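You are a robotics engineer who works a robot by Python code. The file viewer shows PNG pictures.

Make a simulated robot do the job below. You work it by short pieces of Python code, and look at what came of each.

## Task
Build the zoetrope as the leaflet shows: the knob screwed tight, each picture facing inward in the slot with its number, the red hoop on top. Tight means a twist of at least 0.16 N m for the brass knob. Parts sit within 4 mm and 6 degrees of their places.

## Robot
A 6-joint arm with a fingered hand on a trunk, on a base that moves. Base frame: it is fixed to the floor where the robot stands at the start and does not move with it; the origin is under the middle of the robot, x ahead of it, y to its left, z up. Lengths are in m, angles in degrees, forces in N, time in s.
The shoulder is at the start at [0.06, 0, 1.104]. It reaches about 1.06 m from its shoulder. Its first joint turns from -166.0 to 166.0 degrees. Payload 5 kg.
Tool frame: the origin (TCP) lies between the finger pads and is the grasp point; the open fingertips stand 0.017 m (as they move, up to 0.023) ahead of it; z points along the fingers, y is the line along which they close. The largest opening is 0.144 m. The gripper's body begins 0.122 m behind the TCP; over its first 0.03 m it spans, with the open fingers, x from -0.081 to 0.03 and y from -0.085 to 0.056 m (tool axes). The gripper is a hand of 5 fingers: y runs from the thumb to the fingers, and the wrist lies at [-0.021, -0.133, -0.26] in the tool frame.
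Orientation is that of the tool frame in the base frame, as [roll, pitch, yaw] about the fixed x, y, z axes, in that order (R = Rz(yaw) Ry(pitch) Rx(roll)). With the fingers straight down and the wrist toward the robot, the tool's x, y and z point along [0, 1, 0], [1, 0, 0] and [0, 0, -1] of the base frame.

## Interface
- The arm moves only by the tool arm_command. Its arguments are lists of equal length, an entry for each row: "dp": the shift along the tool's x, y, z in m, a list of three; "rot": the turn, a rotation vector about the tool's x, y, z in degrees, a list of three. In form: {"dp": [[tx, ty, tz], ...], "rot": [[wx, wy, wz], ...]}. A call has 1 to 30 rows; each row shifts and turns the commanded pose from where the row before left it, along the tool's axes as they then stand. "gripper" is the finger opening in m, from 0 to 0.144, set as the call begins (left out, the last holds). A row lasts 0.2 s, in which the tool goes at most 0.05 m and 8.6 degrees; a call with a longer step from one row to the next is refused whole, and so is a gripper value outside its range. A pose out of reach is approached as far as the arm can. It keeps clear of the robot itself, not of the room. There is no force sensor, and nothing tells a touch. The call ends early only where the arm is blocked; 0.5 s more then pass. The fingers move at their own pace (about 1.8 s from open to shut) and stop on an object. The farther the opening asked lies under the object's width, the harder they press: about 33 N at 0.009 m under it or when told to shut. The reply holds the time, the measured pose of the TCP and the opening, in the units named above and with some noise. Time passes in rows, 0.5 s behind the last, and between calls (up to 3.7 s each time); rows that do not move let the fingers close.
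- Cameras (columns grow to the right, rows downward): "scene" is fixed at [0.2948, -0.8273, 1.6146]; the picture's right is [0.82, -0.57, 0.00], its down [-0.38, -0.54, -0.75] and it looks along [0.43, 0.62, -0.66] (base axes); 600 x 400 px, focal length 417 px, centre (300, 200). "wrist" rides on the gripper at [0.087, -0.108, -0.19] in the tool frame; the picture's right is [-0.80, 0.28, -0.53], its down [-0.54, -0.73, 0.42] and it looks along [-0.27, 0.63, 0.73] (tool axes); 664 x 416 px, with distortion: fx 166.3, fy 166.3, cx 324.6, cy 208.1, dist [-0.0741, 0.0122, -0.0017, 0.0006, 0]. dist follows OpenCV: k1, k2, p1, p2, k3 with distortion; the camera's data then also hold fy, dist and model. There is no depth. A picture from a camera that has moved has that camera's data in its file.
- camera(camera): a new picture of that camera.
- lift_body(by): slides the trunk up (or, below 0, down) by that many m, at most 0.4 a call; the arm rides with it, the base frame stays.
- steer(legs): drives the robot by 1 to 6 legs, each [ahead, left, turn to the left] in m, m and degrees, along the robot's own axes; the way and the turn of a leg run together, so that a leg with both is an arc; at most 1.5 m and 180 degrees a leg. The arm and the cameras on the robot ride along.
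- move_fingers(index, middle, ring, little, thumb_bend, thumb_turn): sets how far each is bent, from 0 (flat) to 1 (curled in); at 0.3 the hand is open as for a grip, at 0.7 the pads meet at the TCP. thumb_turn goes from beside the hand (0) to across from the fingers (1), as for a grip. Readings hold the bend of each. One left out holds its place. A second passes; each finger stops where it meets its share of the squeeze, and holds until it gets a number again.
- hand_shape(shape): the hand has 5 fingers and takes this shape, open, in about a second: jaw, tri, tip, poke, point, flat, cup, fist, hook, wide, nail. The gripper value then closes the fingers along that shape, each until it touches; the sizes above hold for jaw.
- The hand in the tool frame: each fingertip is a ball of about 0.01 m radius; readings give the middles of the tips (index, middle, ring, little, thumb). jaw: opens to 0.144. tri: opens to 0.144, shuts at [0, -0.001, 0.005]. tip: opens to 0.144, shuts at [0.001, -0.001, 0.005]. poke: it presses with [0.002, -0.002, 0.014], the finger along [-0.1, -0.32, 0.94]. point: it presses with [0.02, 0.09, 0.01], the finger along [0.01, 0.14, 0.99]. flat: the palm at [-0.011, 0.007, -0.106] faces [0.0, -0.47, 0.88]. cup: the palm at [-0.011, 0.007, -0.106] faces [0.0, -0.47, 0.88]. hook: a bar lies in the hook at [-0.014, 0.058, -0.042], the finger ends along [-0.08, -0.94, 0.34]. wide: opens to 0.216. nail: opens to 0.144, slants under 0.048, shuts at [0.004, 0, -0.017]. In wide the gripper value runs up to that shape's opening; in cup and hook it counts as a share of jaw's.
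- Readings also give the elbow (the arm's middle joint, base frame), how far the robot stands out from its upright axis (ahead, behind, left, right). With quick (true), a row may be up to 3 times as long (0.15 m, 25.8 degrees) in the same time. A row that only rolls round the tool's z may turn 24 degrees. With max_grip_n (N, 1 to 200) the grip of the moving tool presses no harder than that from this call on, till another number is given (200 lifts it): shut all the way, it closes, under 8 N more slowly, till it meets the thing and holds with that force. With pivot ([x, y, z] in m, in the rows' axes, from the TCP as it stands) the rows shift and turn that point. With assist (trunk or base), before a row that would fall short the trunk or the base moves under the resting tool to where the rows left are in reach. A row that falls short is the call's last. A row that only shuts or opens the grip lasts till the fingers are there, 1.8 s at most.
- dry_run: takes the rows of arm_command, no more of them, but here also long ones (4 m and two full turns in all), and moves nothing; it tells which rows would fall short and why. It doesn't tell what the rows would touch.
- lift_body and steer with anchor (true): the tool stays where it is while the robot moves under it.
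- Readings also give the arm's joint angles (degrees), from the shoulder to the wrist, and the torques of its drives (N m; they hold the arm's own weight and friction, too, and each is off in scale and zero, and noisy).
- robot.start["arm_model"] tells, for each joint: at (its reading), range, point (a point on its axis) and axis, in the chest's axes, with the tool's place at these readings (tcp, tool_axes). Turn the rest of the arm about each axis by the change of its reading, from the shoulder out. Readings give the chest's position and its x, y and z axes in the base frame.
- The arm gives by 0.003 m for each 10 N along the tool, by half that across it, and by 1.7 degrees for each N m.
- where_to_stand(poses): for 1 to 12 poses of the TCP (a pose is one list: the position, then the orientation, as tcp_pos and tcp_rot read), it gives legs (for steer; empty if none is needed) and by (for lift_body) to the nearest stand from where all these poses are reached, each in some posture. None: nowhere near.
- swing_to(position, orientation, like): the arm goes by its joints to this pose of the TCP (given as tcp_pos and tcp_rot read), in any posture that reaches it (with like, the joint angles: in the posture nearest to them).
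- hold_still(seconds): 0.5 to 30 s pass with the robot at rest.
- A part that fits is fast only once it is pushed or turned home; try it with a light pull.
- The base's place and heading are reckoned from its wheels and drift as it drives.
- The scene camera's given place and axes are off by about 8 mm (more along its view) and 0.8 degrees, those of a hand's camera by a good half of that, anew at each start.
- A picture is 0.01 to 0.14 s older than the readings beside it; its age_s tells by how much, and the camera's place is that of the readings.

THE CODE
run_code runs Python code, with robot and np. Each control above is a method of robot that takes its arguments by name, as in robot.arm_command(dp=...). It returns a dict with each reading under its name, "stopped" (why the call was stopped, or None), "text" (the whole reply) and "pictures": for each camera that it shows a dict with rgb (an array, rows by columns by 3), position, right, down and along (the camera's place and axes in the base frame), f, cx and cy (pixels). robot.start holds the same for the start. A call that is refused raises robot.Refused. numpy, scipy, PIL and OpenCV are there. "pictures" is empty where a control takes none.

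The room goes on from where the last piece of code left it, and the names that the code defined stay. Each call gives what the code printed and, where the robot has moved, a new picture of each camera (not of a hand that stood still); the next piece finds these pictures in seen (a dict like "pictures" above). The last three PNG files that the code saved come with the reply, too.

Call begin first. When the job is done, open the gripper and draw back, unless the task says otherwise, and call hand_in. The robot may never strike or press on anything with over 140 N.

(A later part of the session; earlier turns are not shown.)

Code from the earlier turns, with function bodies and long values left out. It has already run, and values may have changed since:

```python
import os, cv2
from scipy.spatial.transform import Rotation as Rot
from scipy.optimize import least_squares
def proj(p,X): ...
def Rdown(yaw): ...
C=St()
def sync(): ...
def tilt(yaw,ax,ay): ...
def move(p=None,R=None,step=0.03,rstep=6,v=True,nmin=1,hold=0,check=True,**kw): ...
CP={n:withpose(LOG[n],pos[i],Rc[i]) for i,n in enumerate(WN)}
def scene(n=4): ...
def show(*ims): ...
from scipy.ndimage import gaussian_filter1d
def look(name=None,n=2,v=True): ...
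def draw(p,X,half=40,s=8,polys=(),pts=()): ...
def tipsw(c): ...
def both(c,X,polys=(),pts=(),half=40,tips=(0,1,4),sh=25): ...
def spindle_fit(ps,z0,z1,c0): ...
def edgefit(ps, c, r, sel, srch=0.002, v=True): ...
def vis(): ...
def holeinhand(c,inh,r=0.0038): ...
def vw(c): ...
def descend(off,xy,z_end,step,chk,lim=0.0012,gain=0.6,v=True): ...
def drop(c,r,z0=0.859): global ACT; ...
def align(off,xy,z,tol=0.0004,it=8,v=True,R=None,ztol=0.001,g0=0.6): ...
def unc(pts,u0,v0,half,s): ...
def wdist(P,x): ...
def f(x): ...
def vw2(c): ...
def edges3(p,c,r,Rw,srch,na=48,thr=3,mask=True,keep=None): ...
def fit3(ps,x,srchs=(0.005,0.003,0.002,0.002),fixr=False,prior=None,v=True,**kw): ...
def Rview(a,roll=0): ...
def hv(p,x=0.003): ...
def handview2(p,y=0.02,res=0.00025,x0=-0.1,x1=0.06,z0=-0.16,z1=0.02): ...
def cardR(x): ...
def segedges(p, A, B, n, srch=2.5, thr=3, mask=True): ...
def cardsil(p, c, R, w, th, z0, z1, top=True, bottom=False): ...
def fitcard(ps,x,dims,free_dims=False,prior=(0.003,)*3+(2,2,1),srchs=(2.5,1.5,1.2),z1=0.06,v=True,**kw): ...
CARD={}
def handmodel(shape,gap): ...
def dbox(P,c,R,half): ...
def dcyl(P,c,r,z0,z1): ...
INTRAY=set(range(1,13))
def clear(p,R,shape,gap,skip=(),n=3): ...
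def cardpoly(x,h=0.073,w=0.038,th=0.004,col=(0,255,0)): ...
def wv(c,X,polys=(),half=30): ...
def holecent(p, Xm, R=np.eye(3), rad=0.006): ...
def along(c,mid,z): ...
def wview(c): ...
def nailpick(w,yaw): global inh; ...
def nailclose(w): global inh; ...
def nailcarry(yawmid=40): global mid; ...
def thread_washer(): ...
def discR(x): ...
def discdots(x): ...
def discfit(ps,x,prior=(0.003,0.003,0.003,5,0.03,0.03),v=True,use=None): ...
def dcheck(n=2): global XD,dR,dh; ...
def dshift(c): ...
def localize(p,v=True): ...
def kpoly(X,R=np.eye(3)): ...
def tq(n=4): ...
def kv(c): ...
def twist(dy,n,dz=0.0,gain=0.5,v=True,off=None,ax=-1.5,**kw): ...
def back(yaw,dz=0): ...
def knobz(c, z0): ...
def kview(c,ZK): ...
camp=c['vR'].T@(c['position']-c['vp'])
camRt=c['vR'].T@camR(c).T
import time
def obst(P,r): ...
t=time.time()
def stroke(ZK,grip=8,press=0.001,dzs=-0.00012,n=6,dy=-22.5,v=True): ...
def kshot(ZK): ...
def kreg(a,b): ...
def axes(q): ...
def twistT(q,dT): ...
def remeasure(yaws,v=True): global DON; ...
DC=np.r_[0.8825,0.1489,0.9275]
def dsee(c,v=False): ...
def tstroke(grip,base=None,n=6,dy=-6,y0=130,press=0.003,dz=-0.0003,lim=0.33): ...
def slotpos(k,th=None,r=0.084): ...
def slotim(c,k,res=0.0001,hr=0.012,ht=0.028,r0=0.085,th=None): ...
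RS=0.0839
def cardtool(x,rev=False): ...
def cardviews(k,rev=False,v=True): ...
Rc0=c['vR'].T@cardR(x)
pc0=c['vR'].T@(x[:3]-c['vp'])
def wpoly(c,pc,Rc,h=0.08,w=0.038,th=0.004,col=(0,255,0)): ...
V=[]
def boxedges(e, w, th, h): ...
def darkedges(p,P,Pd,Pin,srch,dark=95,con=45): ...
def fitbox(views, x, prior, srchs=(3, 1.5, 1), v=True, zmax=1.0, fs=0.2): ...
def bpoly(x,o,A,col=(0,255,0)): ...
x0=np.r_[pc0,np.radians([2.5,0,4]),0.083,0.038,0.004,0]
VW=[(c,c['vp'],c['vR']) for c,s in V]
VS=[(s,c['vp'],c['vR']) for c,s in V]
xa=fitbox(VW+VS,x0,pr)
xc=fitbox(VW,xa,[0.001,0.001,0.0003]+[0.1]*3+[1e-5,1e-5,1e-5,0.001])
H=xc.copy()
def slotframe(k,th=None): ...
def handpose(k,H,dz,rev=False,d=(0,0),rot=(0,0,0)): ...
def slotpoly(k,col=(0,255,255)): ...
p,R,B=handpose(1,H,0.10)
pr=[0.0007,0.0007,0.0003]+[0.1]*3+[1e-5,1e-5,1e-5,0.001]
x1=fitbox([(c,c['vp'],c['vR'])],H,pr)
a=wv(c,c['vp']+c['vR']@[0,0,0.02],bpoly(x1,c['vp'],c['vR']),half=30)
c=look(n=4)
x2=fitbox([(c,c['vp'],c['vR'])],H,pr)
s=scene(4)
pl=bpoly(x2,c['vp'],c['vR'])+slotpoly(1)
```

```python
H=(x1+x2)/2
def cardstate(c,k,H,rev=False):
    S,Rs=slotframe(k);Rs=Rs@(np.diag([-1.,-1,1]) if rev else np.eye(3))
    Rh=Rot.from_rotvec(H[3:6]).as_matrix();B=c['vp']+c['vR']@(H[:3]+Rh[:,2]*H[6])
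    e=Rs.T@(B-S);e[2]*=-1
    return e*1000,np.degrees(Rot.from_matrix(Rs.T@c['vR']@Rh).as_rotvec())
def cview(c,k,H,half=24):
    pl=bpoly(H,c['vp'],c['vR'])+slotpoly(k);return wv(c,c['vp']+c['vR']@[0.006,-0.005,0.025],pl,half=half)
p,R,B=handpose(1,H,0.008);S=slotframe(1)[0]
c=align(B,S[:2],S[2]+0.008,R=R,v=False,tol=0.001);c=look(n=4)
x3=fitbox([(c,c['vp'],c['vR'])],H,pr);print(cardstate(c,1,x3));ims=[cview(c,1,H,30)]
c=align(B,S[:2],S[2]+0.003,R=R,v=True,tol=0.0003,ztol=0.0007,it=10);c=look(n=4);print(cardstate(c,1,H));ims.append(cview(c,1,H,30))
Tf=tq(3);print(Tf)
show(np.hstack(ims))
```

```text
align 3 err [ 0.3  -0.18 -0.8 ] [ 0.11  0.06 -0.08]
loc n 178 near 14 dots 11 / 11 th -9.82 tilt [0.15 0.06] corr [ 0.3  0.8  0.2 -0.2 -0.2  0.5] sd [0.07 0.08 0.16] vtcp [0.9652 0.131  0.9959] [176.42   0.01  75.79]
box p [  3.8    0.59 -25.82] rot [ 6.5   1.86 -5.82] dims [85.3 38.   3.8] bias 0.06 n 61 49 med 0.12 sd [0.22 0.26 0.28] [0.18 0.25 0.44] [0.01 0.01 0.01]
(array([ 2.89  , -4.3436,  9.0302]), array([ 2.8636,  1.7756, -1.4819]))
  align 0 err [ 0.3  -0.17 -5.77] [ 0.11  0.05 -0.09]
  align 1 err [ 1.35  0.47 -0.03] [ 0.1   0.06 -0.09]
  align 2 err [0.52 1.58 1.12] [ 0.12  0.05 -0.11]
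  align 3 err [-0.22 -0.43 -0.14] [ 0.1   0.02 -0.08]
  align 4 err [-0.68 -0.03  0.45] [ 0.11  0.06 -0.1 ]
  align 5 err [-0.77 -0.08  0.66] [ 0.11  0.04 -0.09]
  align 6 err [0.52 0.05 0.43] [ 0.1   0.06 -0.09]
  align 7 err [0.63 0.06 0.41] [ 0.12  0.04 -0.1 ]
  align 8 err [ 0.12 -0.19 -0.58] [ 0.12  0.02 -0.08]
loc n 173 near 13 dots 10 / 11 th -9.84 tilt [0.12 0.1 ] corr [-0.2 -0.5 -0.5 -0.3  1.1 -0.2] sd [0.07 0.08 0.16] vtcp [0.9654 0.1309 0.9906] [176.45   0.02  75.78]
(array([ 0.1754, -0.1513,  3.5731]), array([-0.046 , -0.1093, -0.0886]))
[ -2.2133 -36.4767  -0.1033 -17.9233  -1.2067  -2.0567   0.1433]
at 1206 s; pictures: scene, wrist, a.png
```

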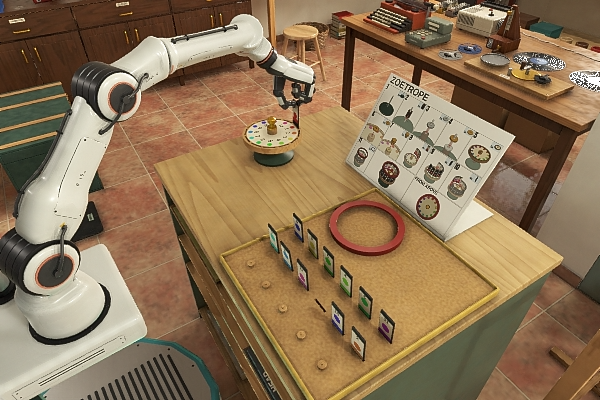

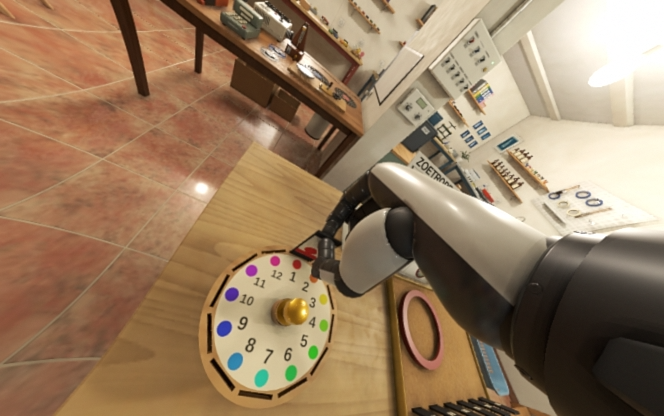

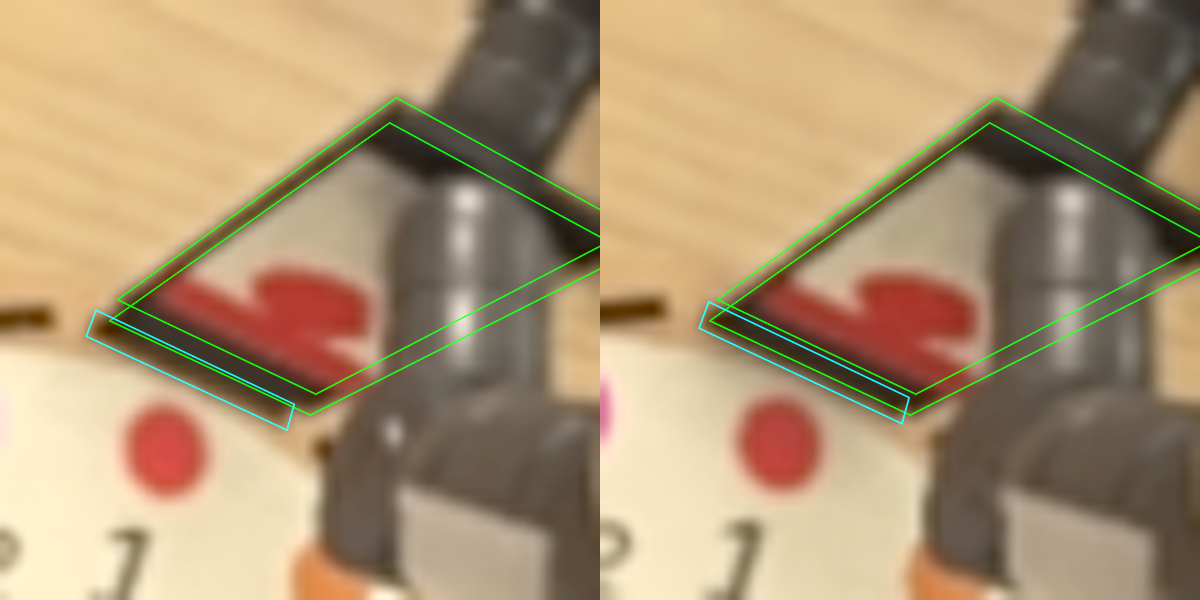

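```python
from scipy.ndimage import gaussian_filter,map_coordinates
u0=np.round(proj(c,c['vp']+c['vR']@[0.006,-0.005,0.025])[0]).astype(int)-30
TP=(np.array([(385,225),(410,190),(440,175),(490,175),(525,200),(548,260),(550,385),(600,400),(600,600),(320,600),(320,450),(340,410),(380,375)])+0.5)/10-0.5+u0
IP=(np.array([(425,115),(470,40),(480,0),(600,0),(600,60),(540,175)])+0.5)/10-0.5+u0
CT=dict(c);CT['position']=camp.copy();CT['right'],CT['down'],CT['along']=camRt.T.copy()
print(np.abs(proj(CT,[0.006,-0.005,0.025])-proj(c,c['vp']+c['vR']@[0.006,-0.005,0.025])))
def happly(H,d):
    # d: slide xyz, turn xyz about the pinch
    Rd=Rot.from_rotvec(d[3:6]);G=np.array([0.0037,0,-0.014]);x=H.copy()
    x[:3]=G+Rd.apply(H[:3]-G)+d[:3];x[3:6]=(Rd*Rot.from_rotvec(H[3:6])).as_rotvec();return x
def hp(x,L): return x[:3]+L@Rot.from_rotvec(x[3:6]).as_matrix().T
def feat(p):
    im=np.log(p['rgb'][190:300,260:370].astype(float)+25);return gaussian_filter(im,(0.4,0.4,0))
def fs_(F,u): return np.stack([map_coordinates(F[...,i],[u[:,1]-190,u[:,0]-260],order=3,mode='nearest') for i in range(3)],1)
class Trk:
    def __init__(s,ref,H):
        s.H=H.copy();a,b=np.meshgrid(np.arange(-0.017,0.0185,0.001),np.r_[np.arange(0.0,0.079,0.002)])
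        L=np.stack([a.ravel(),np.full(a.size,-0.0019),b.ravel()],1)
        a,b=np.meshgrid(np.arange(-0.017,0.0185,0.001),[-0.001,0.0002,0.0014,0.0026,0.0038]);L2=np.stack([a.ravel(),b.ravel(),0*a.ravel()],1)
        b,z=np.meshgrid([0.018,0.019,0.02,0.021],np.arange(0.002,0.06,0.002));L3=np.stack([b.ravel(),np.full(b.size,0.0019),z.ravel()],1)
        s.sil=np.r_[np.zeros(len(L)),np.ones(len(L2)),np.ones(len(L3))]>0
        L=np.vstack([L,L2,L3]);u=proj(CT,hp(H,L))
        ok=np.array([cv2.pointPolygonTest(TP.astype(np.float32),tuple(q),True)<-1.8 and cv2.pointPolygonTest(IP.astype(np.float32),tuple(q),True)<-1.8 for q in u])
        s.L=L[ok];s.sil=s.sil[ok];s.v=fs_(feat(ref),u[ok]);s.d=np.zeros(6)
        n=s.L/[0.02,1,0.04]
        s.A=[np.c_[np.ones(len(n)),s.v[:,i],n[:,0],n[:,2],s.v[:,i]*n[:,2],s.v[:,i]*n[:,0]] for i in range(3)]
    def __call__(s,p,zvis=1):
        F=feat(p);best=None;m=s.L[:,2]<zvis
        for d0 in (s.d,np.zeros(6)):
            w=np.ones(len(s.L))*m;d=d0.copy()
            for it in range(3):
                Q=[np.linalg.pinv(A*w[:,None]) for A in s.A]
                def f(d,raw=False):
                    v=fs_(F,proj(CT,hp(happly(s.H,d),s.L)));r=np.stack([v[:,i]-s.A[i]@(Q[i]@(v[:,i]*w)) for i in range(3)],1)
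                    if raw: return r
                    return np.r_[(r*w[:,None]).ravel()/0.15,d/[0.0005,0.0005,0.002,0.05,0.05,0.03]]
                o=least_squares(f,d,x_scale=[0.001]*3+[0.02]*3,diff_step=None,max_nfev=8);d=o.x
                e=np.linalg.norm(f(d,True),axis=1);w=m/np.sqrt(1+(e/0.12)**2)
            sc=np.mean(np.log(1+(e[m]/0.12)**2))
            if best is None or sc<best[0]: best=(sc,d)
            if np.abs(s.d).max()==0: break
        s.sc,s.d=best;return happly(s.H,s.d)
move(C.p+[0,0,0.015],v=False,hold=1);ref=look(n=4,v=False);H=fitbox([(ref,ref['vp'],ref['vR'])],H,pr)
trk=Trk(ref,H);print(len(trk.L))
t=time.time()
for p in [c,CP['c1t'],V[0][0],V[2][0],CP['c1g']]:
    trk.d=np.zeros(6);x=trk(p);print((trk.d[:3]*1000).round(2),np.degrees(trk.d[3:]).round(2),round(trk.sc,3))
print(time.time()-t)
```

```text
[[0. 0.]]
Traceback (most recent call last):
  File "code110", line 43, in <module>
    move(C.p+[0,0,0.015],v=False,hold=1);ref=look(n=4,v=False);H=fitbox([(ref,ref['vp'],ref['vR'])],H,pr)
                                             ~~~~^^^^^^^^^^^^^
  File "code24", line 22, in look
    c=localize(snap(n=n),v)
  File "code76", line 22, in localize
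    c=cc(x);c['vp'],c['vR']=tcp_of(c);sd=np.sqrt(np.diag(np.linalg.inv(s.jac.T@s.jac)))
                            ~~~~~~^^^
  File "code18", line 7, in tcp_of
    Rt=camR(cp).T@CR; return cp['position']-Rt@CT,Rt
                                            ~~^~~
ValueError: matmul: Input operand 1 does not have enough dimensions (has 0, gufunc core with signature (n?,k),(k,m?)->(n?,m?) requires 1)
at 1206 s; pictures: scene, wrist
```

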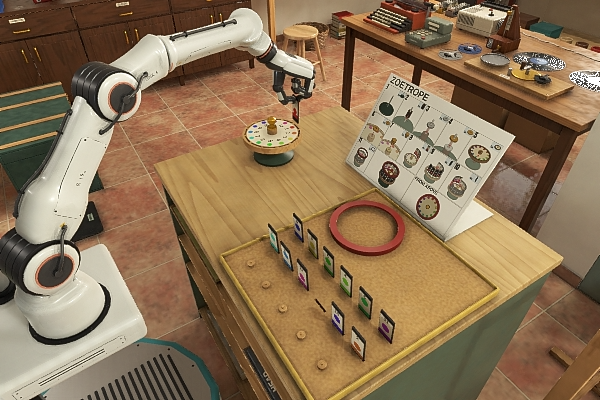

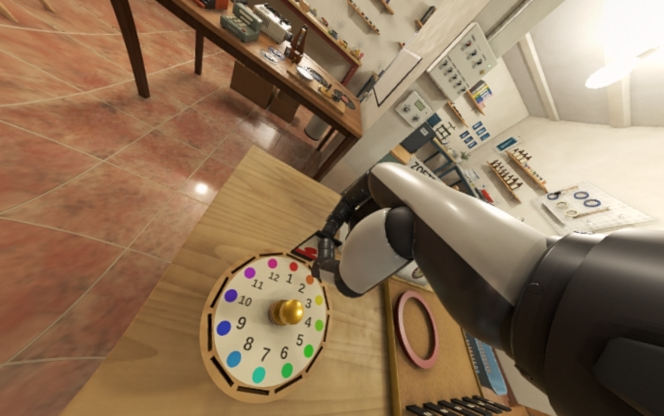

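```python
TCAM=CT;CT=camp.copy()
import dis,types,builtins
def gl(code):
    o={i.argval for i in dis.get_instructions(code) if i.opname=='LOAD_GLOBAL'}
    for k in code.co_consts:
        if isinstance(k,types.CodeType): o|=gl(k)
    return o
used={}
for n,f in list(globals().items()):
    if isinstance(f,types.FunctionType) and f.__code__.co_filename.startswith('code'):
        for g in gl(f.__code__):
            if g in globals() and not callable(globals()[g]) and not isinstance(globals()[g],types.ModuleType): used.setdefault(g,[]).append(n)
print({k:v[:3] for k,v in used.items()})
class Trk:
    def __init__(s,ref,H):
        s.H=H.copy();a,b=np.meshgrid(np.arange(-0.017,0.0185,0.001),np.r_[np.arange(0.0,0.079,0.002)])
        L=np.stack([a.ravel(),np.full(a.size,-0.0019),b.ravel()],1)
        a,b=np.meshgrid(np.arange(-0.017,0.0185,0.001),[-0.001,0.0002,0.0014,0.0026,0.0038]);L2=np.stack([a.ravel(),b.ravel(),0*a.ravel()],1)
        b,z=np.meshgrid([0.018,0.019,0.02,0.021],np.arange(0.002,0.06,0.002));L3=np.stack([b.ravel(),np.full(b.size,0.0019),z.ravel()],1)
        L=np.vstack([L,L2,L3]);u=proj(TCAM,hp(H,L))
        ok=np.array([cv2.pointPolygonTest(TP.astype(np.float32),tuple(q),True)<-1.8 and cv2.pointPolygonTest(IP.astype(np.float32),tuple(q),True)<-1.8 for q in u])
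        s.L=L[ok];s.v=fs_(feat(ref),u[ok]);s.d=np.zeros(6)
        n=s.L/[0.02,1,0.04]
        s.A=[np.c_[np.ones(len(n)),s.v[:,i],n[:,0],n[:,2],s.v[:,i]*n[:,2],s.v[:,i]*n[:,0]] for i in range(3)]
    def __call__(s,p,zvis=1):
        F=feat(p);best=None;m=s.L[:,2]<zvis
        for d0 in (s.d,np.zeros(6)):
            w=np.ones(len(s.L))*m;d=d0.copy()
            for it in range(3):
                Q=[np.linalg.pinv(A*w[:,None]) for A in s.A]
                def f(d,raw=False):
                    v=fs_(F,proj(TCAM,hp(happly(s.H,d),s.L)));r=np.stack([v[:,i]-s.A[i]@(Q[i]@(v[:,i]*w)) for i in range(3)],1)
                    if raw: return r
                    return np.r_[(r*w[:,None]).ravel()/0.15,d/[0.0005,0.0005,0.002,0.05,0.05,0.03]]
                o=least_squares(f,d,x_scale=[0.001]*3+[0.02]*3,diff_step=None,max_nfev=8);d=o.x
                e=np.linalg.norm(f(d,True),axis=1);w=m/np.sqrt(1+(e/0.12)**2)
            sc=np.mean(np.log(1+(e[m]/0.12)**2))
            if best is None or sc<best[0]: best=(sc,d)
            if np.abs(s.d).max()==0: break
        s.sc,s.d=best;return happly(s.H,s.d)
ref=look(n=4);H=fitbox([(ref,ref['vp'],ref['vR'])],H,pr)
trk=Trk(ref,H);print(len(trk.L))
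t=time.time()
for p in [c,CP['c1t'],V[0][0],V[2][0],CP['c1g']]:
    trk.d=np.zeros(6);x=trk(p);print((trk.d[:3]*1000).round(2),np.degrees(trk.d[3:]).round(2),round(trk.sc,3))
print(time.time()-t)
```

```text
{'AT': ['fk', 'axes'], 'AM': ['fk'], 'AP': ['fk', 'axes'], 'AA': ['fk', 'axes'], 'IDX': ['ik', 'twistT'], 'RNG': ['ik'], 'C': ['pose', 'sync', 'brief'], 'robot': ['move', 'dry', 'snap'], 'LOG': ['snap', 'sheet', 'cam_at'], 'he_t': ['corr', 'avgpose'], 'he_R': ['corr', 'avgpose'], 'HM': ['f', 'edges_circle', 'localize'], 'HE': ['cal', 'BA'], 'par': ['find'], 'P0': ['cams'], 'R0': ['cams'], 'pi': ['BA'], 'TR2': ['BA'], 'res': ['BA'], 'NP': ['BA'], 'K0': ['BA'], 'NC': ['BA'], 'w0': ['BA'], 'ci': ['BA'], 'CR': ['tcp_of', 'cam_at'], 'CT': ['tcp_of', 'cam_at'], 'MI': ['matchmap'], 'MD': ['matchmap'], 'MAPX': ['matchmap', 'localize', 'drop'], 'S1': ['sc_'], 'SC': ['scene', 'Rview'], 'PRIOR': ['localize'], 'DON': ['localize'], 'ACT': ['localize', 'drop'], 'DC': ['localize', 'tstroke', 'remeasure'], 'CP': ['look'], 'inh': ['vw', 'nailclose'], 'off': ['vw2'], 'W': ['vw2'], 'Rw': ['vw2'], 'xv': ['Rview'], 'rowd': ['clear'], 'CARD': ['clear', 'cardviews'], 'THINGS': ['clear'], 'INTRAY': ['clear'], 'SPX': ['wview', 'nailcarry', 'thread_washer'], 'mid': ['wview', 'nailcarry', 'thread_washer'], 'pin': ['nailclose'], 'RD': ['discdots'], 'dh': ['dcheck'], 'XD': ['dcheck'], 'dR': ['dcheck'], 'dR0': ['dshift'], 'dh0': ['dshift'], 'kh': ['kv', 'twist', 'stroke'], 'Rk': ['kv'], 'kb': ['twist'], 'T0': ['twist'], 'KO': ['back', 'twistT', 'tstroke'], 'KS': ['kshot'], 'NO': ['cardviews'], 'RS': ['slotframe']}
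loc n 165 near 11 dots 11 / 11 th -9.82 tilt [0.15 0.11] corr [ 0.  -1.1  0.2  0.1  0.8  0.4] sd [0.07 0.09 0.17] vtcp [0.9656 0.1319 1.005 ] [176.44   0.03  75.79]
box p [  3.65   0.29 -25.74] rot [ 3.81 -0.52 -5.76] dims [85.3 38.   3.8] bias 0.06 n 57 51 med 0.09 sd [0.23 0.25 0.28] [0.16 0.23 0.42] [0.01 0.01 0.01]
1039
[ 0.21 -0.26 -0.56] [-0.06 -0.14 -0.04] 0.148
[-0.34  0.82  1.71] [-0.12  0.68  1.21] 0.473
[ 1.19 -1.01 -1.21] [-0.48 -0.57  0.49] 0.821
[ 0.32 -0.05  0.56] [-0.51  0.32  0.65] 0.511
[ 1.31 -0.5  -2.32] [-3.79 -0.67  3.7 ] 1.288
2.469513177871704
at 1206 s; pictures: none, as the robot has not moved
```

```python
H=(H+x1+x2)/3;print(H[:3]*1000,np.degrees(H[3:6]))
trk=Trk(ref,H)
def force(T,Tf):
    q=np.array(C.last['joint angles']);return twistT(q,np.array(T)-Tf)[:3]
def report(k,rev=False,n=1):
    c=look(n=n,v=False);e0,_=cardstate(c,k,trk.H,rev)
    x=trk(c,zvis=0.083+min(0,e0[2]/1000)-0.002);e,r=cardstate(c,k,x,rev)
    print('hand',e0.round(1),'card',e.round(1),r.round(1),'slide',(trk.d[:3]*1000).round(1),'sc %.2f'%trk.sc,'F',force(C.last['joint torques'],Tf).round(1),'tips',(c['tips'][[0,4]]*1000).round(1).tolist(),'th %.1f'%c['th'])
    return c,e0,e
p,R,B=handpose(1,H,0.003);S=slotframe(1)[0]
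c=align(B,S[:2],S[2]+0.003,R=R,v=False,tol=0.0004,ztol=0.0007,it=10);Tf=tq(2)
c,e0,e=report(1);ims=[]
for i in range(4):
    Rs=slotframe(1)[1]
    move(C.p+[0,0,-0.0015]-0.5*Rs@[e0[0],e0[1],0]/1000,v=False);c,e0,e=report(1);ims.append(cview(c,1,H,30))
    if e[2]-e0[2]>1.5 or force(C.last['joint torques'],Tf)[2]<-4: break
show(np.hstack(ims[-3:]))
```

```text
[  3.7195   0.2458 -25.7825] [ 3.6057 -0.1393 -4.9045]
  align 7 err [0.08 0.1  0.17] [-0.06  0.1   0.  ]
hand [-0.1 -0.   2.8] card [0.5 0.8 3.2] [-0.9  0.2  1.8] slide [ 0.4 -0.2 -0.4] sc 0.30 F [-0.2  0.1  0.3] tips [[5.6, 10.1, -15.9], [4.2, -10.5, -17.2]] th -9.8
hand [-0.3 -0.9  1.4] card [ 0.3 -0.   1.8] [-0.8  0.3  1.8] slide [ 0.3 -0.2 -0.3] sc 0.29 F [-0.   0.   0.6] tips [[5.6, 10.1, -15.9], [4.2, -10.5, -17.2]] th -9.8
hand [-1.1  0.3  0.3] card [-0.5  1.1  0.7] [-0.9  0.3  1.9] slide [ 0.3 -0.2 -0.4] sc 0.31 F [ 0.9  0.1 -0.6] tips [[5.6, 10.1, -15.9], [4.2, -10.5, -17.2]] th -9.8
hand [-0.2 -0.2 -0.9] card [ 0.  -0.6  0.3] [-0.1  0.  -2.4] slide [ 0.2 -0.4 -1.3] sc 0.28 F [-0.2  0.2 -0.5] tips [[4.7, 8.9, -15.5], [2.9, -10.2, -17.6]] th -9.8
hand [-1.   0.1 -2. ] card [-0.6  0.2 -1.5] [-0.4  0.5 -1.2] slide [-0.1 -0.3 -0.5] sc 0.25 F [-0.2  0.  -0.9] tips [[4.7, 8.9, -15.5], [2.9, -10.2, -17.6]] th -9.4
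at 1214 s; pictures: scene, wrist, a.png
```

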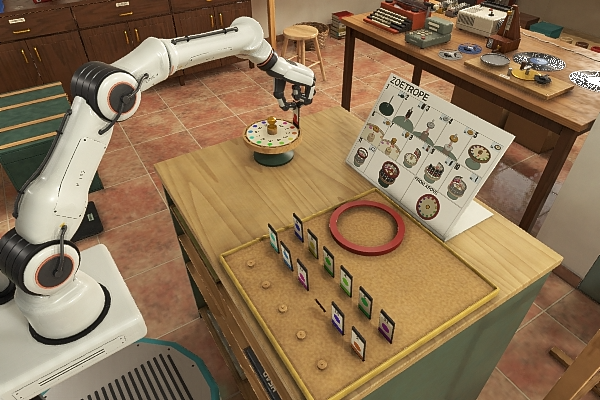

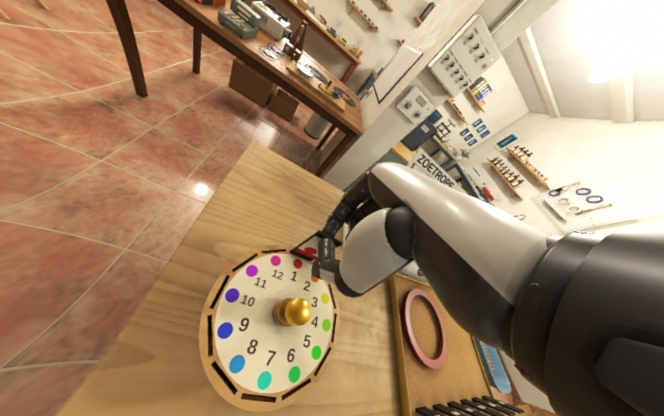

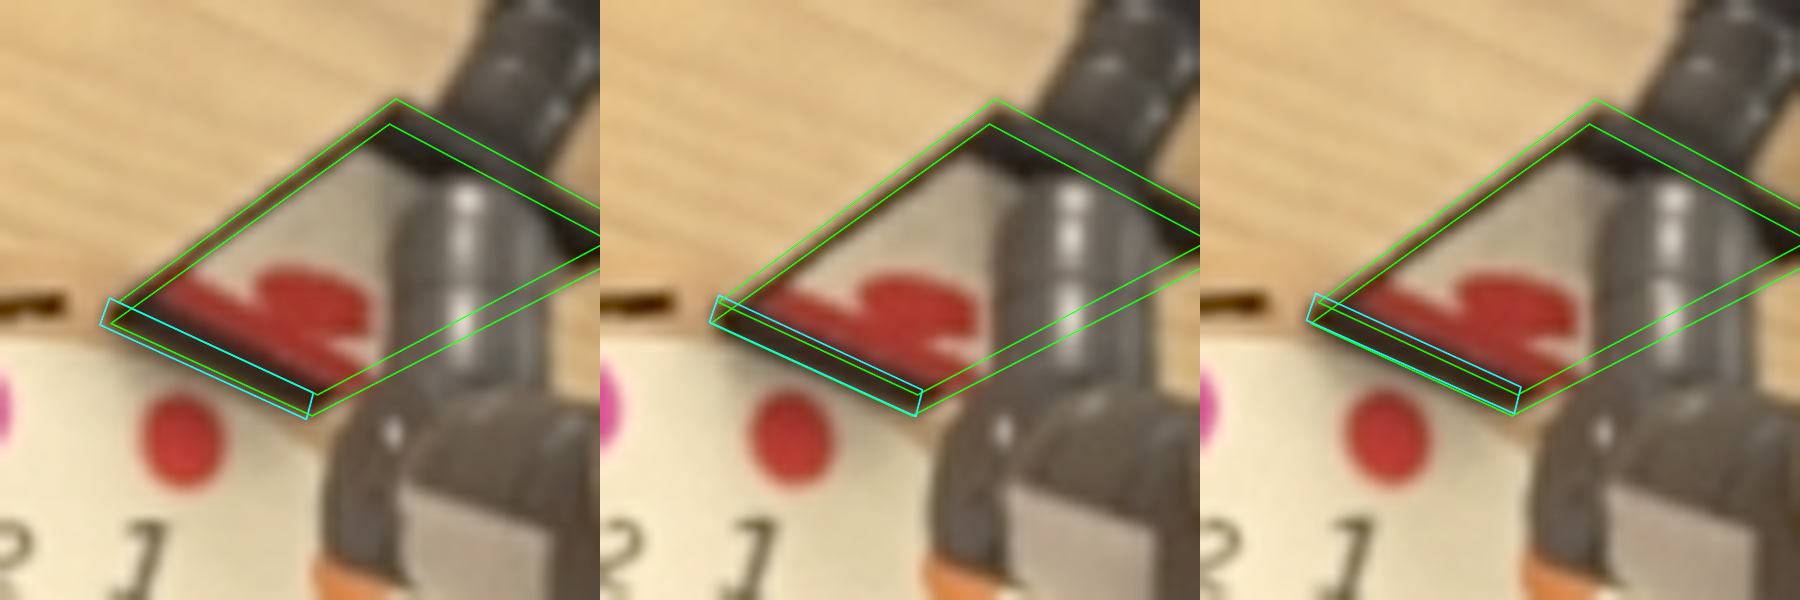

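```python
ims=[]
for i in range(7):
    Rs=slotframe(1)[1]
    move(C.p+[0,0,-0.0015]-0.4*Rs@[e0[0],e0[1],0]/1000,v=False);c,e0,e=report(1);ims.append(cview(c,1,H,30))
    if e[2]-e0[2]>2 or force(C.last['joint torques'],Tf)[2]<-4: break
show(np.hstack(ims[-3:]),draw(scene(4),c['vp']+c['vR']@[0,0,0.03],30,10,bpoly(H,c['vp'],c['vR'])+slotpoly(1)))
```

```text
hand [-1.1 -0.1 -2.7] card [-0.6  0.2 -2.3] [-0.6  0.6 -0.5] slide [-0.2 -0.2 -0.4] sc 0.25 F [ 0.1 -0.  -2.6] tips [[4.7, 8.9, -15.5], [2.9, -10.2, -17.6]] th -8.8
hand [-0.4 -0.5 -6.9] card [-0.   1.5 -6.5] [-2.   0.3 -0.6] slide [-0.1 -0.5 -0.4] sc 0.38 F [ 0.  -0.  -0.2] tips [[4.7, 8.9, -15.5], [2.9, -10.2, -17.6]] th -8.7
hand [-0.4 -0.5 -6.1] card [-0.   1.4 -5.8] [-1.9  0.4 -0.4] slide [-0.1 -0.4 -0.3] sc 0.37 F [-0.7 -0.3  0.2] tips [[4.7, 8.9, -15.5], [2.9, -10.2, -17.6]] th -8.7
hand [-0.   0.  -8.5] card [-0.2  1.5 -8.3] [-1.5  0.  -0.2] slide [-0.1 -0.4 -0.2] sc 0.37 F [ 0.1 -0.   0. ] tips [[4.7, 8.9, -15.5], [2.9, -10.2, -17.6]] th -8.7
hand [ 0.2  0.5 -9.8] card [ 0.   1.4 -9.6] [-1.1 -0.  -0.4] slide [-0.1 -0.3 -0.1] sc 0.36 F [-0.5 -0.1  0.8] tips [[4.7, 8.9, -15.5], [2.9, -10.2, -17.6]] th -8.7
hand [  0.   -0.4 -11. ] card [  0.1   1.3 -10.7] [-1.8  0.1 -0.3] slide [ 0.  -0.5 -0.3] sc 0.40 F [-0.7 -0.1  0.9] tips [[4.7, 8.9, -15.5], [2.9, -10.2, -17.6]] th -8.7
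hand [ -0.6  -0.4 -12.5] card [ -0.3   1.3 -12.3] [-1.7  0.3 -0.3] slide [-0.1 -0.3 -0.1] sc 0.39 F [-0.3  0.   0.2] tips [[4.7, 8.9, -15.5], [2.9, -10.2, -17.6]] th -8.7
at 1217 s; pictures: scene, wrist, a.png, b.png
```

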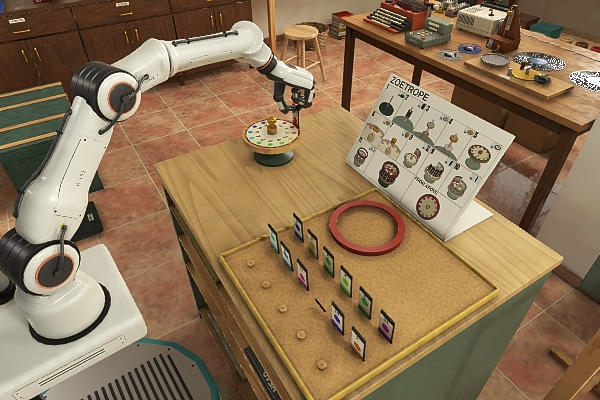

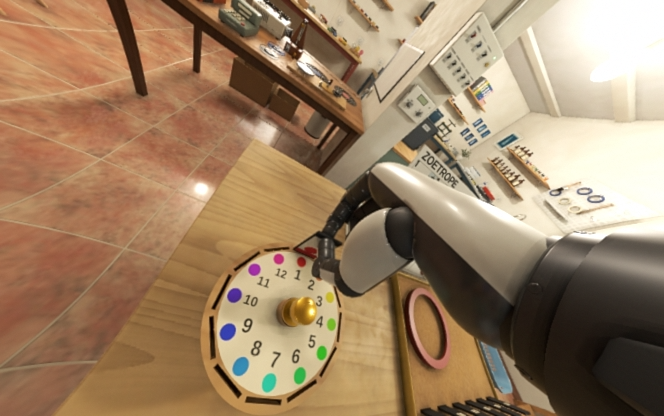

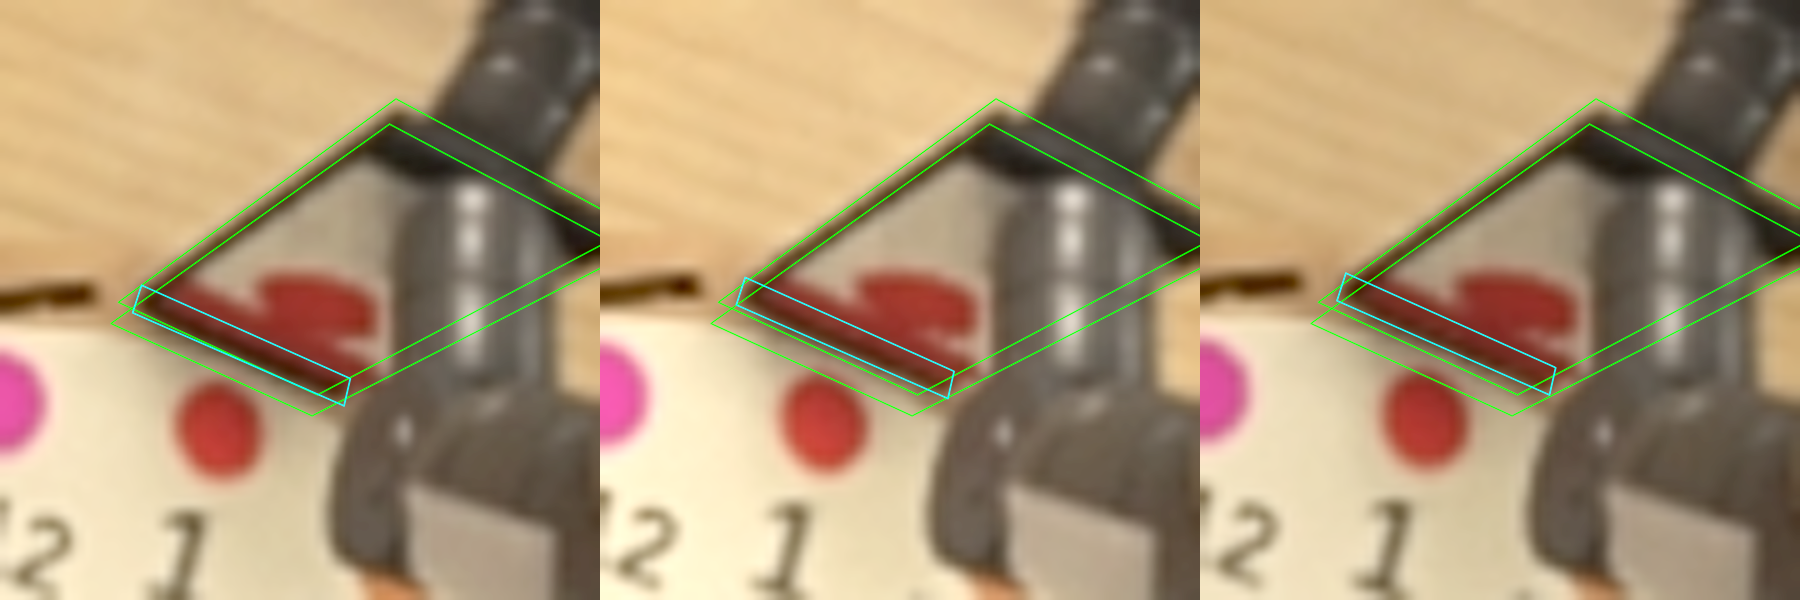

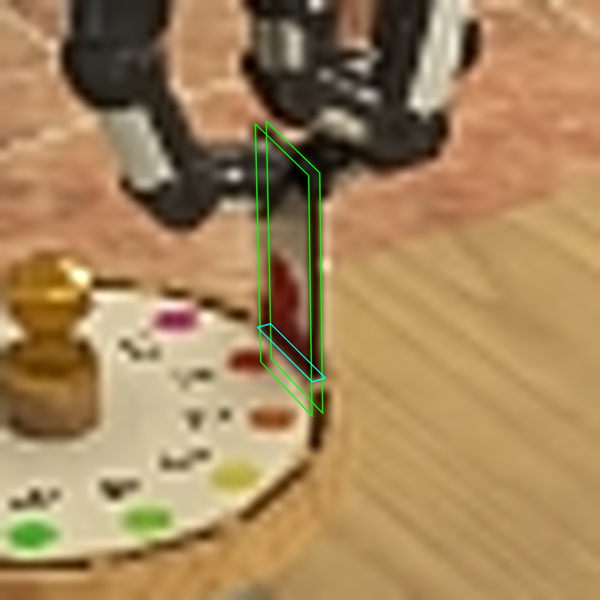

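```python
ims=[]
for i in range(7):
    move(C.p+[0,0,-0.001],v=False);c,e0,e=report(1);ims.append(cview(c,1,H,30));print(C.p[2]-c['vp'][2],np.degrees(C.dt))
    if e[2]-e0[2]>2 or force(C.last['joint torques'],Tf)[2]<-4.5: break
show(np.hstack(ims[-3:]))
```

```text
hand [ -0.4  -0.6 -14.3] card [ -0.1   1.3 -13.9] [-2.   0.3 -0.3] slide [ 0.  -0.5 -0.4] sc 0.44 F [ 0.5  0.  -0.2] tips [[4.7, 8.9, -15.5], [2.9, -10.2, -17.6]] th -8.8
-0.00020381737700425617 [0.1272 0.1715]
hand [  0.   -0.4 -15.5] card [ -0.3   1.2 -15.2] [-1.7 -0.2  0.2] slide [-0.  -0.4 -0.3] sc 0.39 F [-0.4 -0.1 -0.5] tips [[4.7, 8.9, -15.5], [2.9, -10.2, -17.6]] th -8.8
-7.874432431220768e-06 [0.2935 0.4528]
hand [ -0.1  -0.3 -16.5] card [ -0.4   1.2 -16.3] [-1.5 -0.1  0.5] slide [-0.1 -0.3 -0.2] sc 0.41 F [-0.5 -0.2 -1.9] tips [[4.7, 8.9, -15.5], [2.9, -10.2, -17.6]] th -9.0
-4.8005856956634396e-05 [0.3211 0.6206]
hand [ -0.1   0.1 -16.7] card [ -0.5   1.2 -16.3] [-1.2 -0.2  0.4] slide [-0.1 -0.3 -0.4] sc 0.40 F [-0.5 -0.1 -3. ] tips [[4.7, 8.9, -15.5], [2.9, -10.2, -17.6]] th -8.9
-0.0008558031638835617 [0.3176 0.6412]
hand [ -0.3  -0.3 -18.4] card [ -0.7   1.7 -17.6] [-1.6 -0.   0.1] slide [-0.2  0.2 -0.9] sc 0.37 F [ 0.3 -0.2 -3.2] tips [[4.7, 8.9, -15.5], [2.9, -10.2, -17.6]] th -8.9
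-0.00010578470954569763 [0.3328 0.6273]
hand [ -0.1   0.  -18.4] card [ -0.5   1.5 -17.2] [-1.3 -0.1  0.1] slide [-0.1  0.  -1.3] sc 0.37 F [ 0.3 -0.2 -4.1] tips [[4.7, 8.9, -15.5], [2.9, -10.2, -17.6]] th -8.7
-0.0011230658551221184 [0.2862 0.675 ]
hand [ -0.1   0.3 -18.4] card [ -0.5   1.5 -17.2] [-1.1 -0.1  0.2] slide [-0.1  0.1 -1.2] sc 0.38 F [-0.5  0.1 -4.1] tips [[4.7, 8.9, -15.5], [2.9, -10.2, -17.6]] th -8.6
-0.0021252885287729173 [0.2486 0.664 ]
at 1221 s; pictures: scene, wrist, a.png
```

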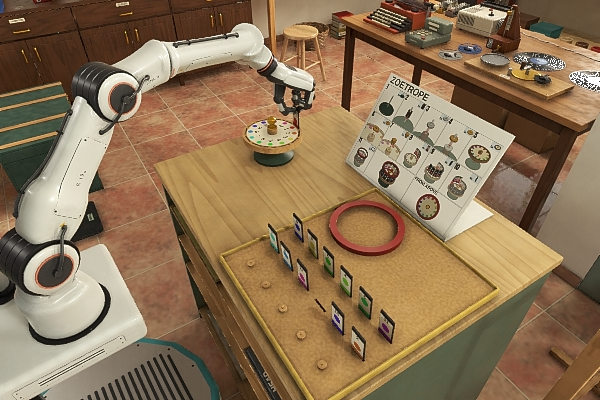

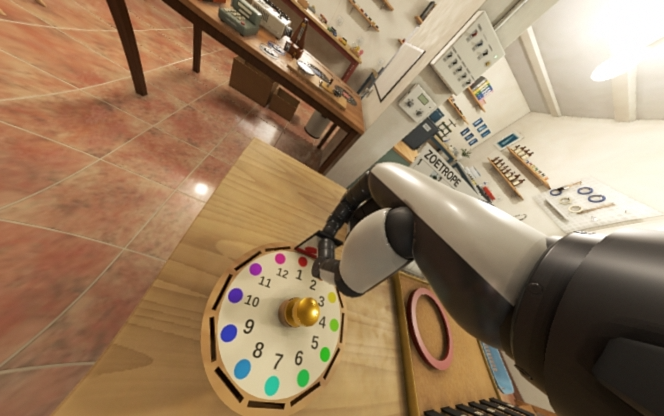

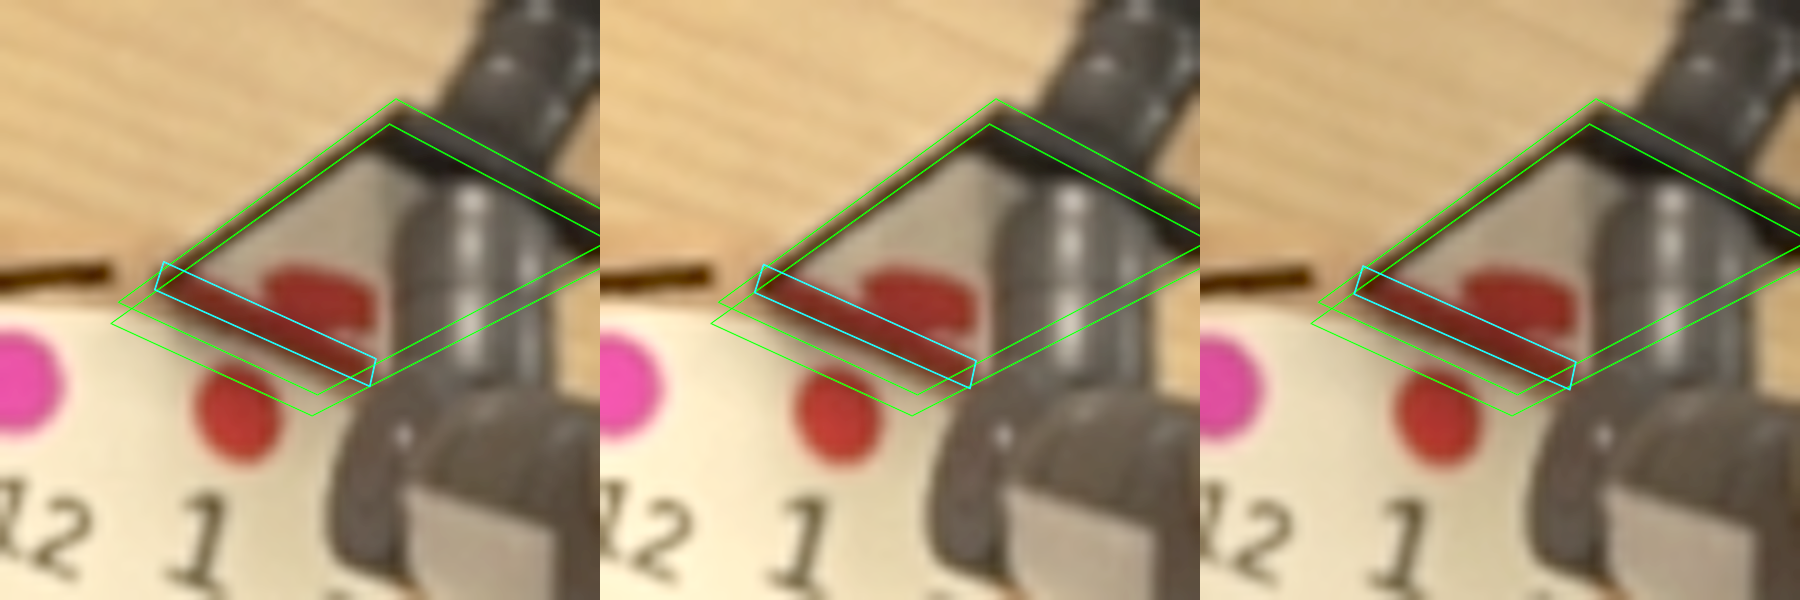

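```python
for i in range(7):
    move(C.p+[0,0,0.0013],v=False);c,e0,e=report(1);print('   ',C.p[2]-c['vp'][2],np.degrees(C.dt))
    if force(C.last['joint torques'],Tf)[2]>2: break
```

```text
hand [ -0.1  -0.1 -18.5] card [ -0.7   1.6 -17.6] [-1.4 -0.1  0.2] slide [-0.3  0.2 -0.8] sc 0.36 F [-0.6 -0.3 -2.8] tips [[4.7, 8.9, -15.5], [2.9, -10.2, -17.6]] th -8.3
    -0.0007519462395789711 [0.2219 0.6357]
hand [ -0.2  -0.3 -18.1] card [ -0.6   1.7 -17.3] [-1.6  0.   0.2] slide [-0.3  0.2 -0.8] sc 0.36 F [-1.   0.1 -0.4] tips [[4.7, 8.9, -15.5], [2.9, -10.2, -17.6]] th -8.7
    0.0002096368227619827 [0.2804 0.6639]
hand [  0.   -0.5 -16.9] card [ -0.9   2.1 -16.4] [-2.  -0.3 -0. ] slide [-0.3  0.2 -0.5] sc 0.37 F [ 0.  -0.3 -0.8] tips [[4.7, 8.9, -15.5], [2.9, -10.2, -17.6]] th -8.4
    0.00029754373425106007 [0.2372 0.3829]
hand [ -0.    0.1 -15.6] card [ -0.6   1.8 -14.8] [-1.5 -0.2 -0.7] slide [-0.2 -0.1 -0.8] sc 0.39 F [-1.1 -0.4  0.4] tips [[4.7, 8.9, -15.5], [2.9, -10.2, -17.6]] th -8.5
    0.000217695648807692 [0.1521 0.1352]
hand [ -0.1  -0.4 -13.8] card [ -0.8   2.1 -13.4] [-2.  -0.2 -0.4] slide [-0.4  0.1 -0.3] sc 0.39 F [-0.7 -0.1 -0.3] tips [[4.7, 8.9, -15.5], [2.9, -10.2, -17.6]] th -8.5
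    -0.00028369255911731006 [0.1382 0.1286]
hand [  0.2   0.2 -12.6] card [ -0.2   1.7 -11.6] [-1.4 -0.2 -0.9] slide [-0.1 -0.2 -1. ] sc 0.41 F [-0.6 -0.3 -0.1] tips [[4.7, 8.9, -15.5], [2.9, -10.2, -17.6]] th -8.5
    -9.571493803994802e-05 [0.1875 0.1443]
hand [ -0.5   0.2 -10.8] card [-0.4  1.6 -9.5] [-1.5  0.2 -0.9] slide [-0.  -0.3 -1.4] sc 0.40 F [-0.3 -0.2  0.4] tips [[4.7, 8.9, -15.5], [2.9, -10.2, -17.6]] th -8.5
    -0.0005981300310407001 [0.1513 0.1715]
at 1225 s; pictures: scene, wrist
```

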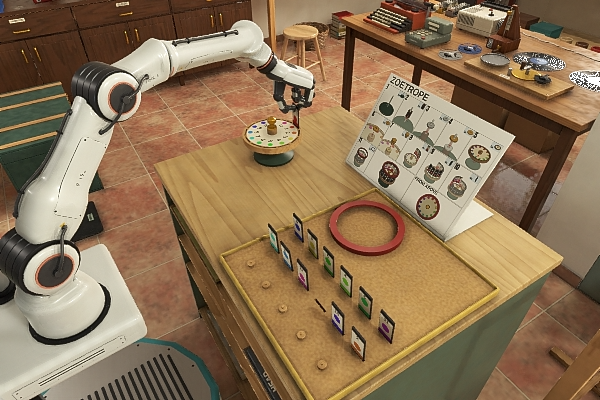

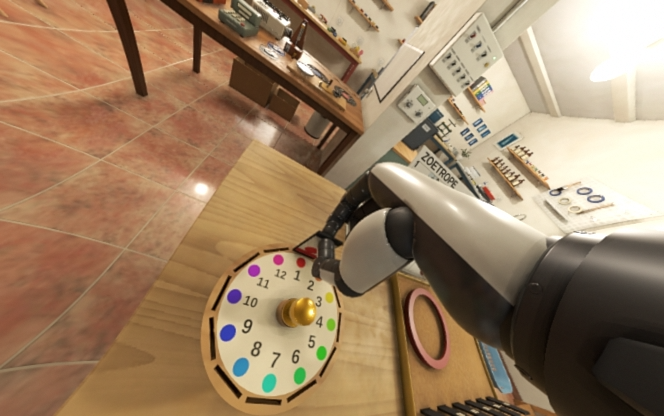

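```python
def turn(da,k,n=6,v=True):
    # carry the held card round the spindle
    for i in range(n):
        Rz=Rot.from_euler('z',da/n,degrees=True).as_matrix();c=look(n=1,v=False);off=C.p-c['vp']
        e0,r0=cardstate(c,k,trk.H);Rs=slotframe(k)[1]
        p=c['vp']+[0,0,0.5*(-0.0125-e0[2]/1000)]-0.5*Rs[:,1]*e0[1]/1000
        move(DC+Rz@(p-DC)+off,Rz@C.R,v=False,rstep=2.5,check=False);C.th+=da/n
        if v: print(e0.round(1),r0.round(1),'th %.1f'%c['th'],c['nd'])
    return look(n=1,v=v)
move(C.p+[0,0,-0.002],v=False)
c=turn(30,1);print(cardstate(c,1,trk.H))
move(C.p+[0,0,-0.002],v=False);c,e0,e=report(1)
move(gripper=0.016,hold=3,v=False)
move(C.p+[0,0,0.035],v=False,step=0.01);c=look(n=4);s=scene(6)
def slotcard(k,lean=0,depth=0.0145):
    S,Rs=slotframe(k);R=Rs@Rot.from_rotvec([np.radians(lean),0,0]).as_matrix()
    return np.r_[S-R[:,2]*(0.0853-depth),Rot.from_matrix(R).as_rotvec(),0.0853,0.038,0.0038,0.06]
I3=np.eye(3);Z3=np.zeros(3)
pl=bpoly(slotcard(1),Z3,I3)
show(wv(c,slotpos(1)+[0,0,0.03],pl,half=40),draw(s,DC+[0,0,0.02],45,8,pl))
```

```text
[  0.1   0.6 -12.7] [-0.1  0.1  1.3] th -8.5 10
[  2.6   0.3 -13.6] [-0.2 -0.1  0.1] th -4.7 10
[  2.3  -0.  -12.4] [ 0.1  0.4 -0.6] th -0.3 10
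[  2.7  -0.7 -13.9] [ 0.1  0.2 -0.2] th 4.9 10
[  2.5  -0.1 -11.9] [-0.1  0.3  0.1] th 10.2 10
[  2.7  -0.6 -12.7] [ 0.2 -0.2 -1.2] th 14.0 10
loc n 222 near 12 dots 10 / 11 th 19.60 tilt [0.07 0.18] corr [-0.3  1.2  0.3  0.2 -0.6 -0.8] sd [0.05 0.08 0.13] vtcp [0.9631 0.1767 0.9739] [176.76  -0.28 105.25]
(array([  2.8197,  -0.0875, -13.0806]), array([ 0.3507,  0.0106, -0.5547]))
hand [  2.4   0.6 -15.2] card [ -0.2   1.6 -14.3] [-0.9 -2.  -0.5] slide [ 0.3 -0.3 -0.8] sc 0.48 F [0.4 4.2 0.4] tips [[4.7, 8.9, -15.5], [2.9, -10.2, -17.6]] th 20.5
loc n 238 near 34 dots 10 / 11 th 20.45 tilt [0.03 0.07] corr [-0.7  1.1 -0.   0.3 -1.  -0.8] sd [0.06 0.09 0.14] vtcp [0.9621 0.1766 1.0074] [176.45  -0.56 105.29]
at 1234 s; pictures: scene, wrist, a.png, b.png
```

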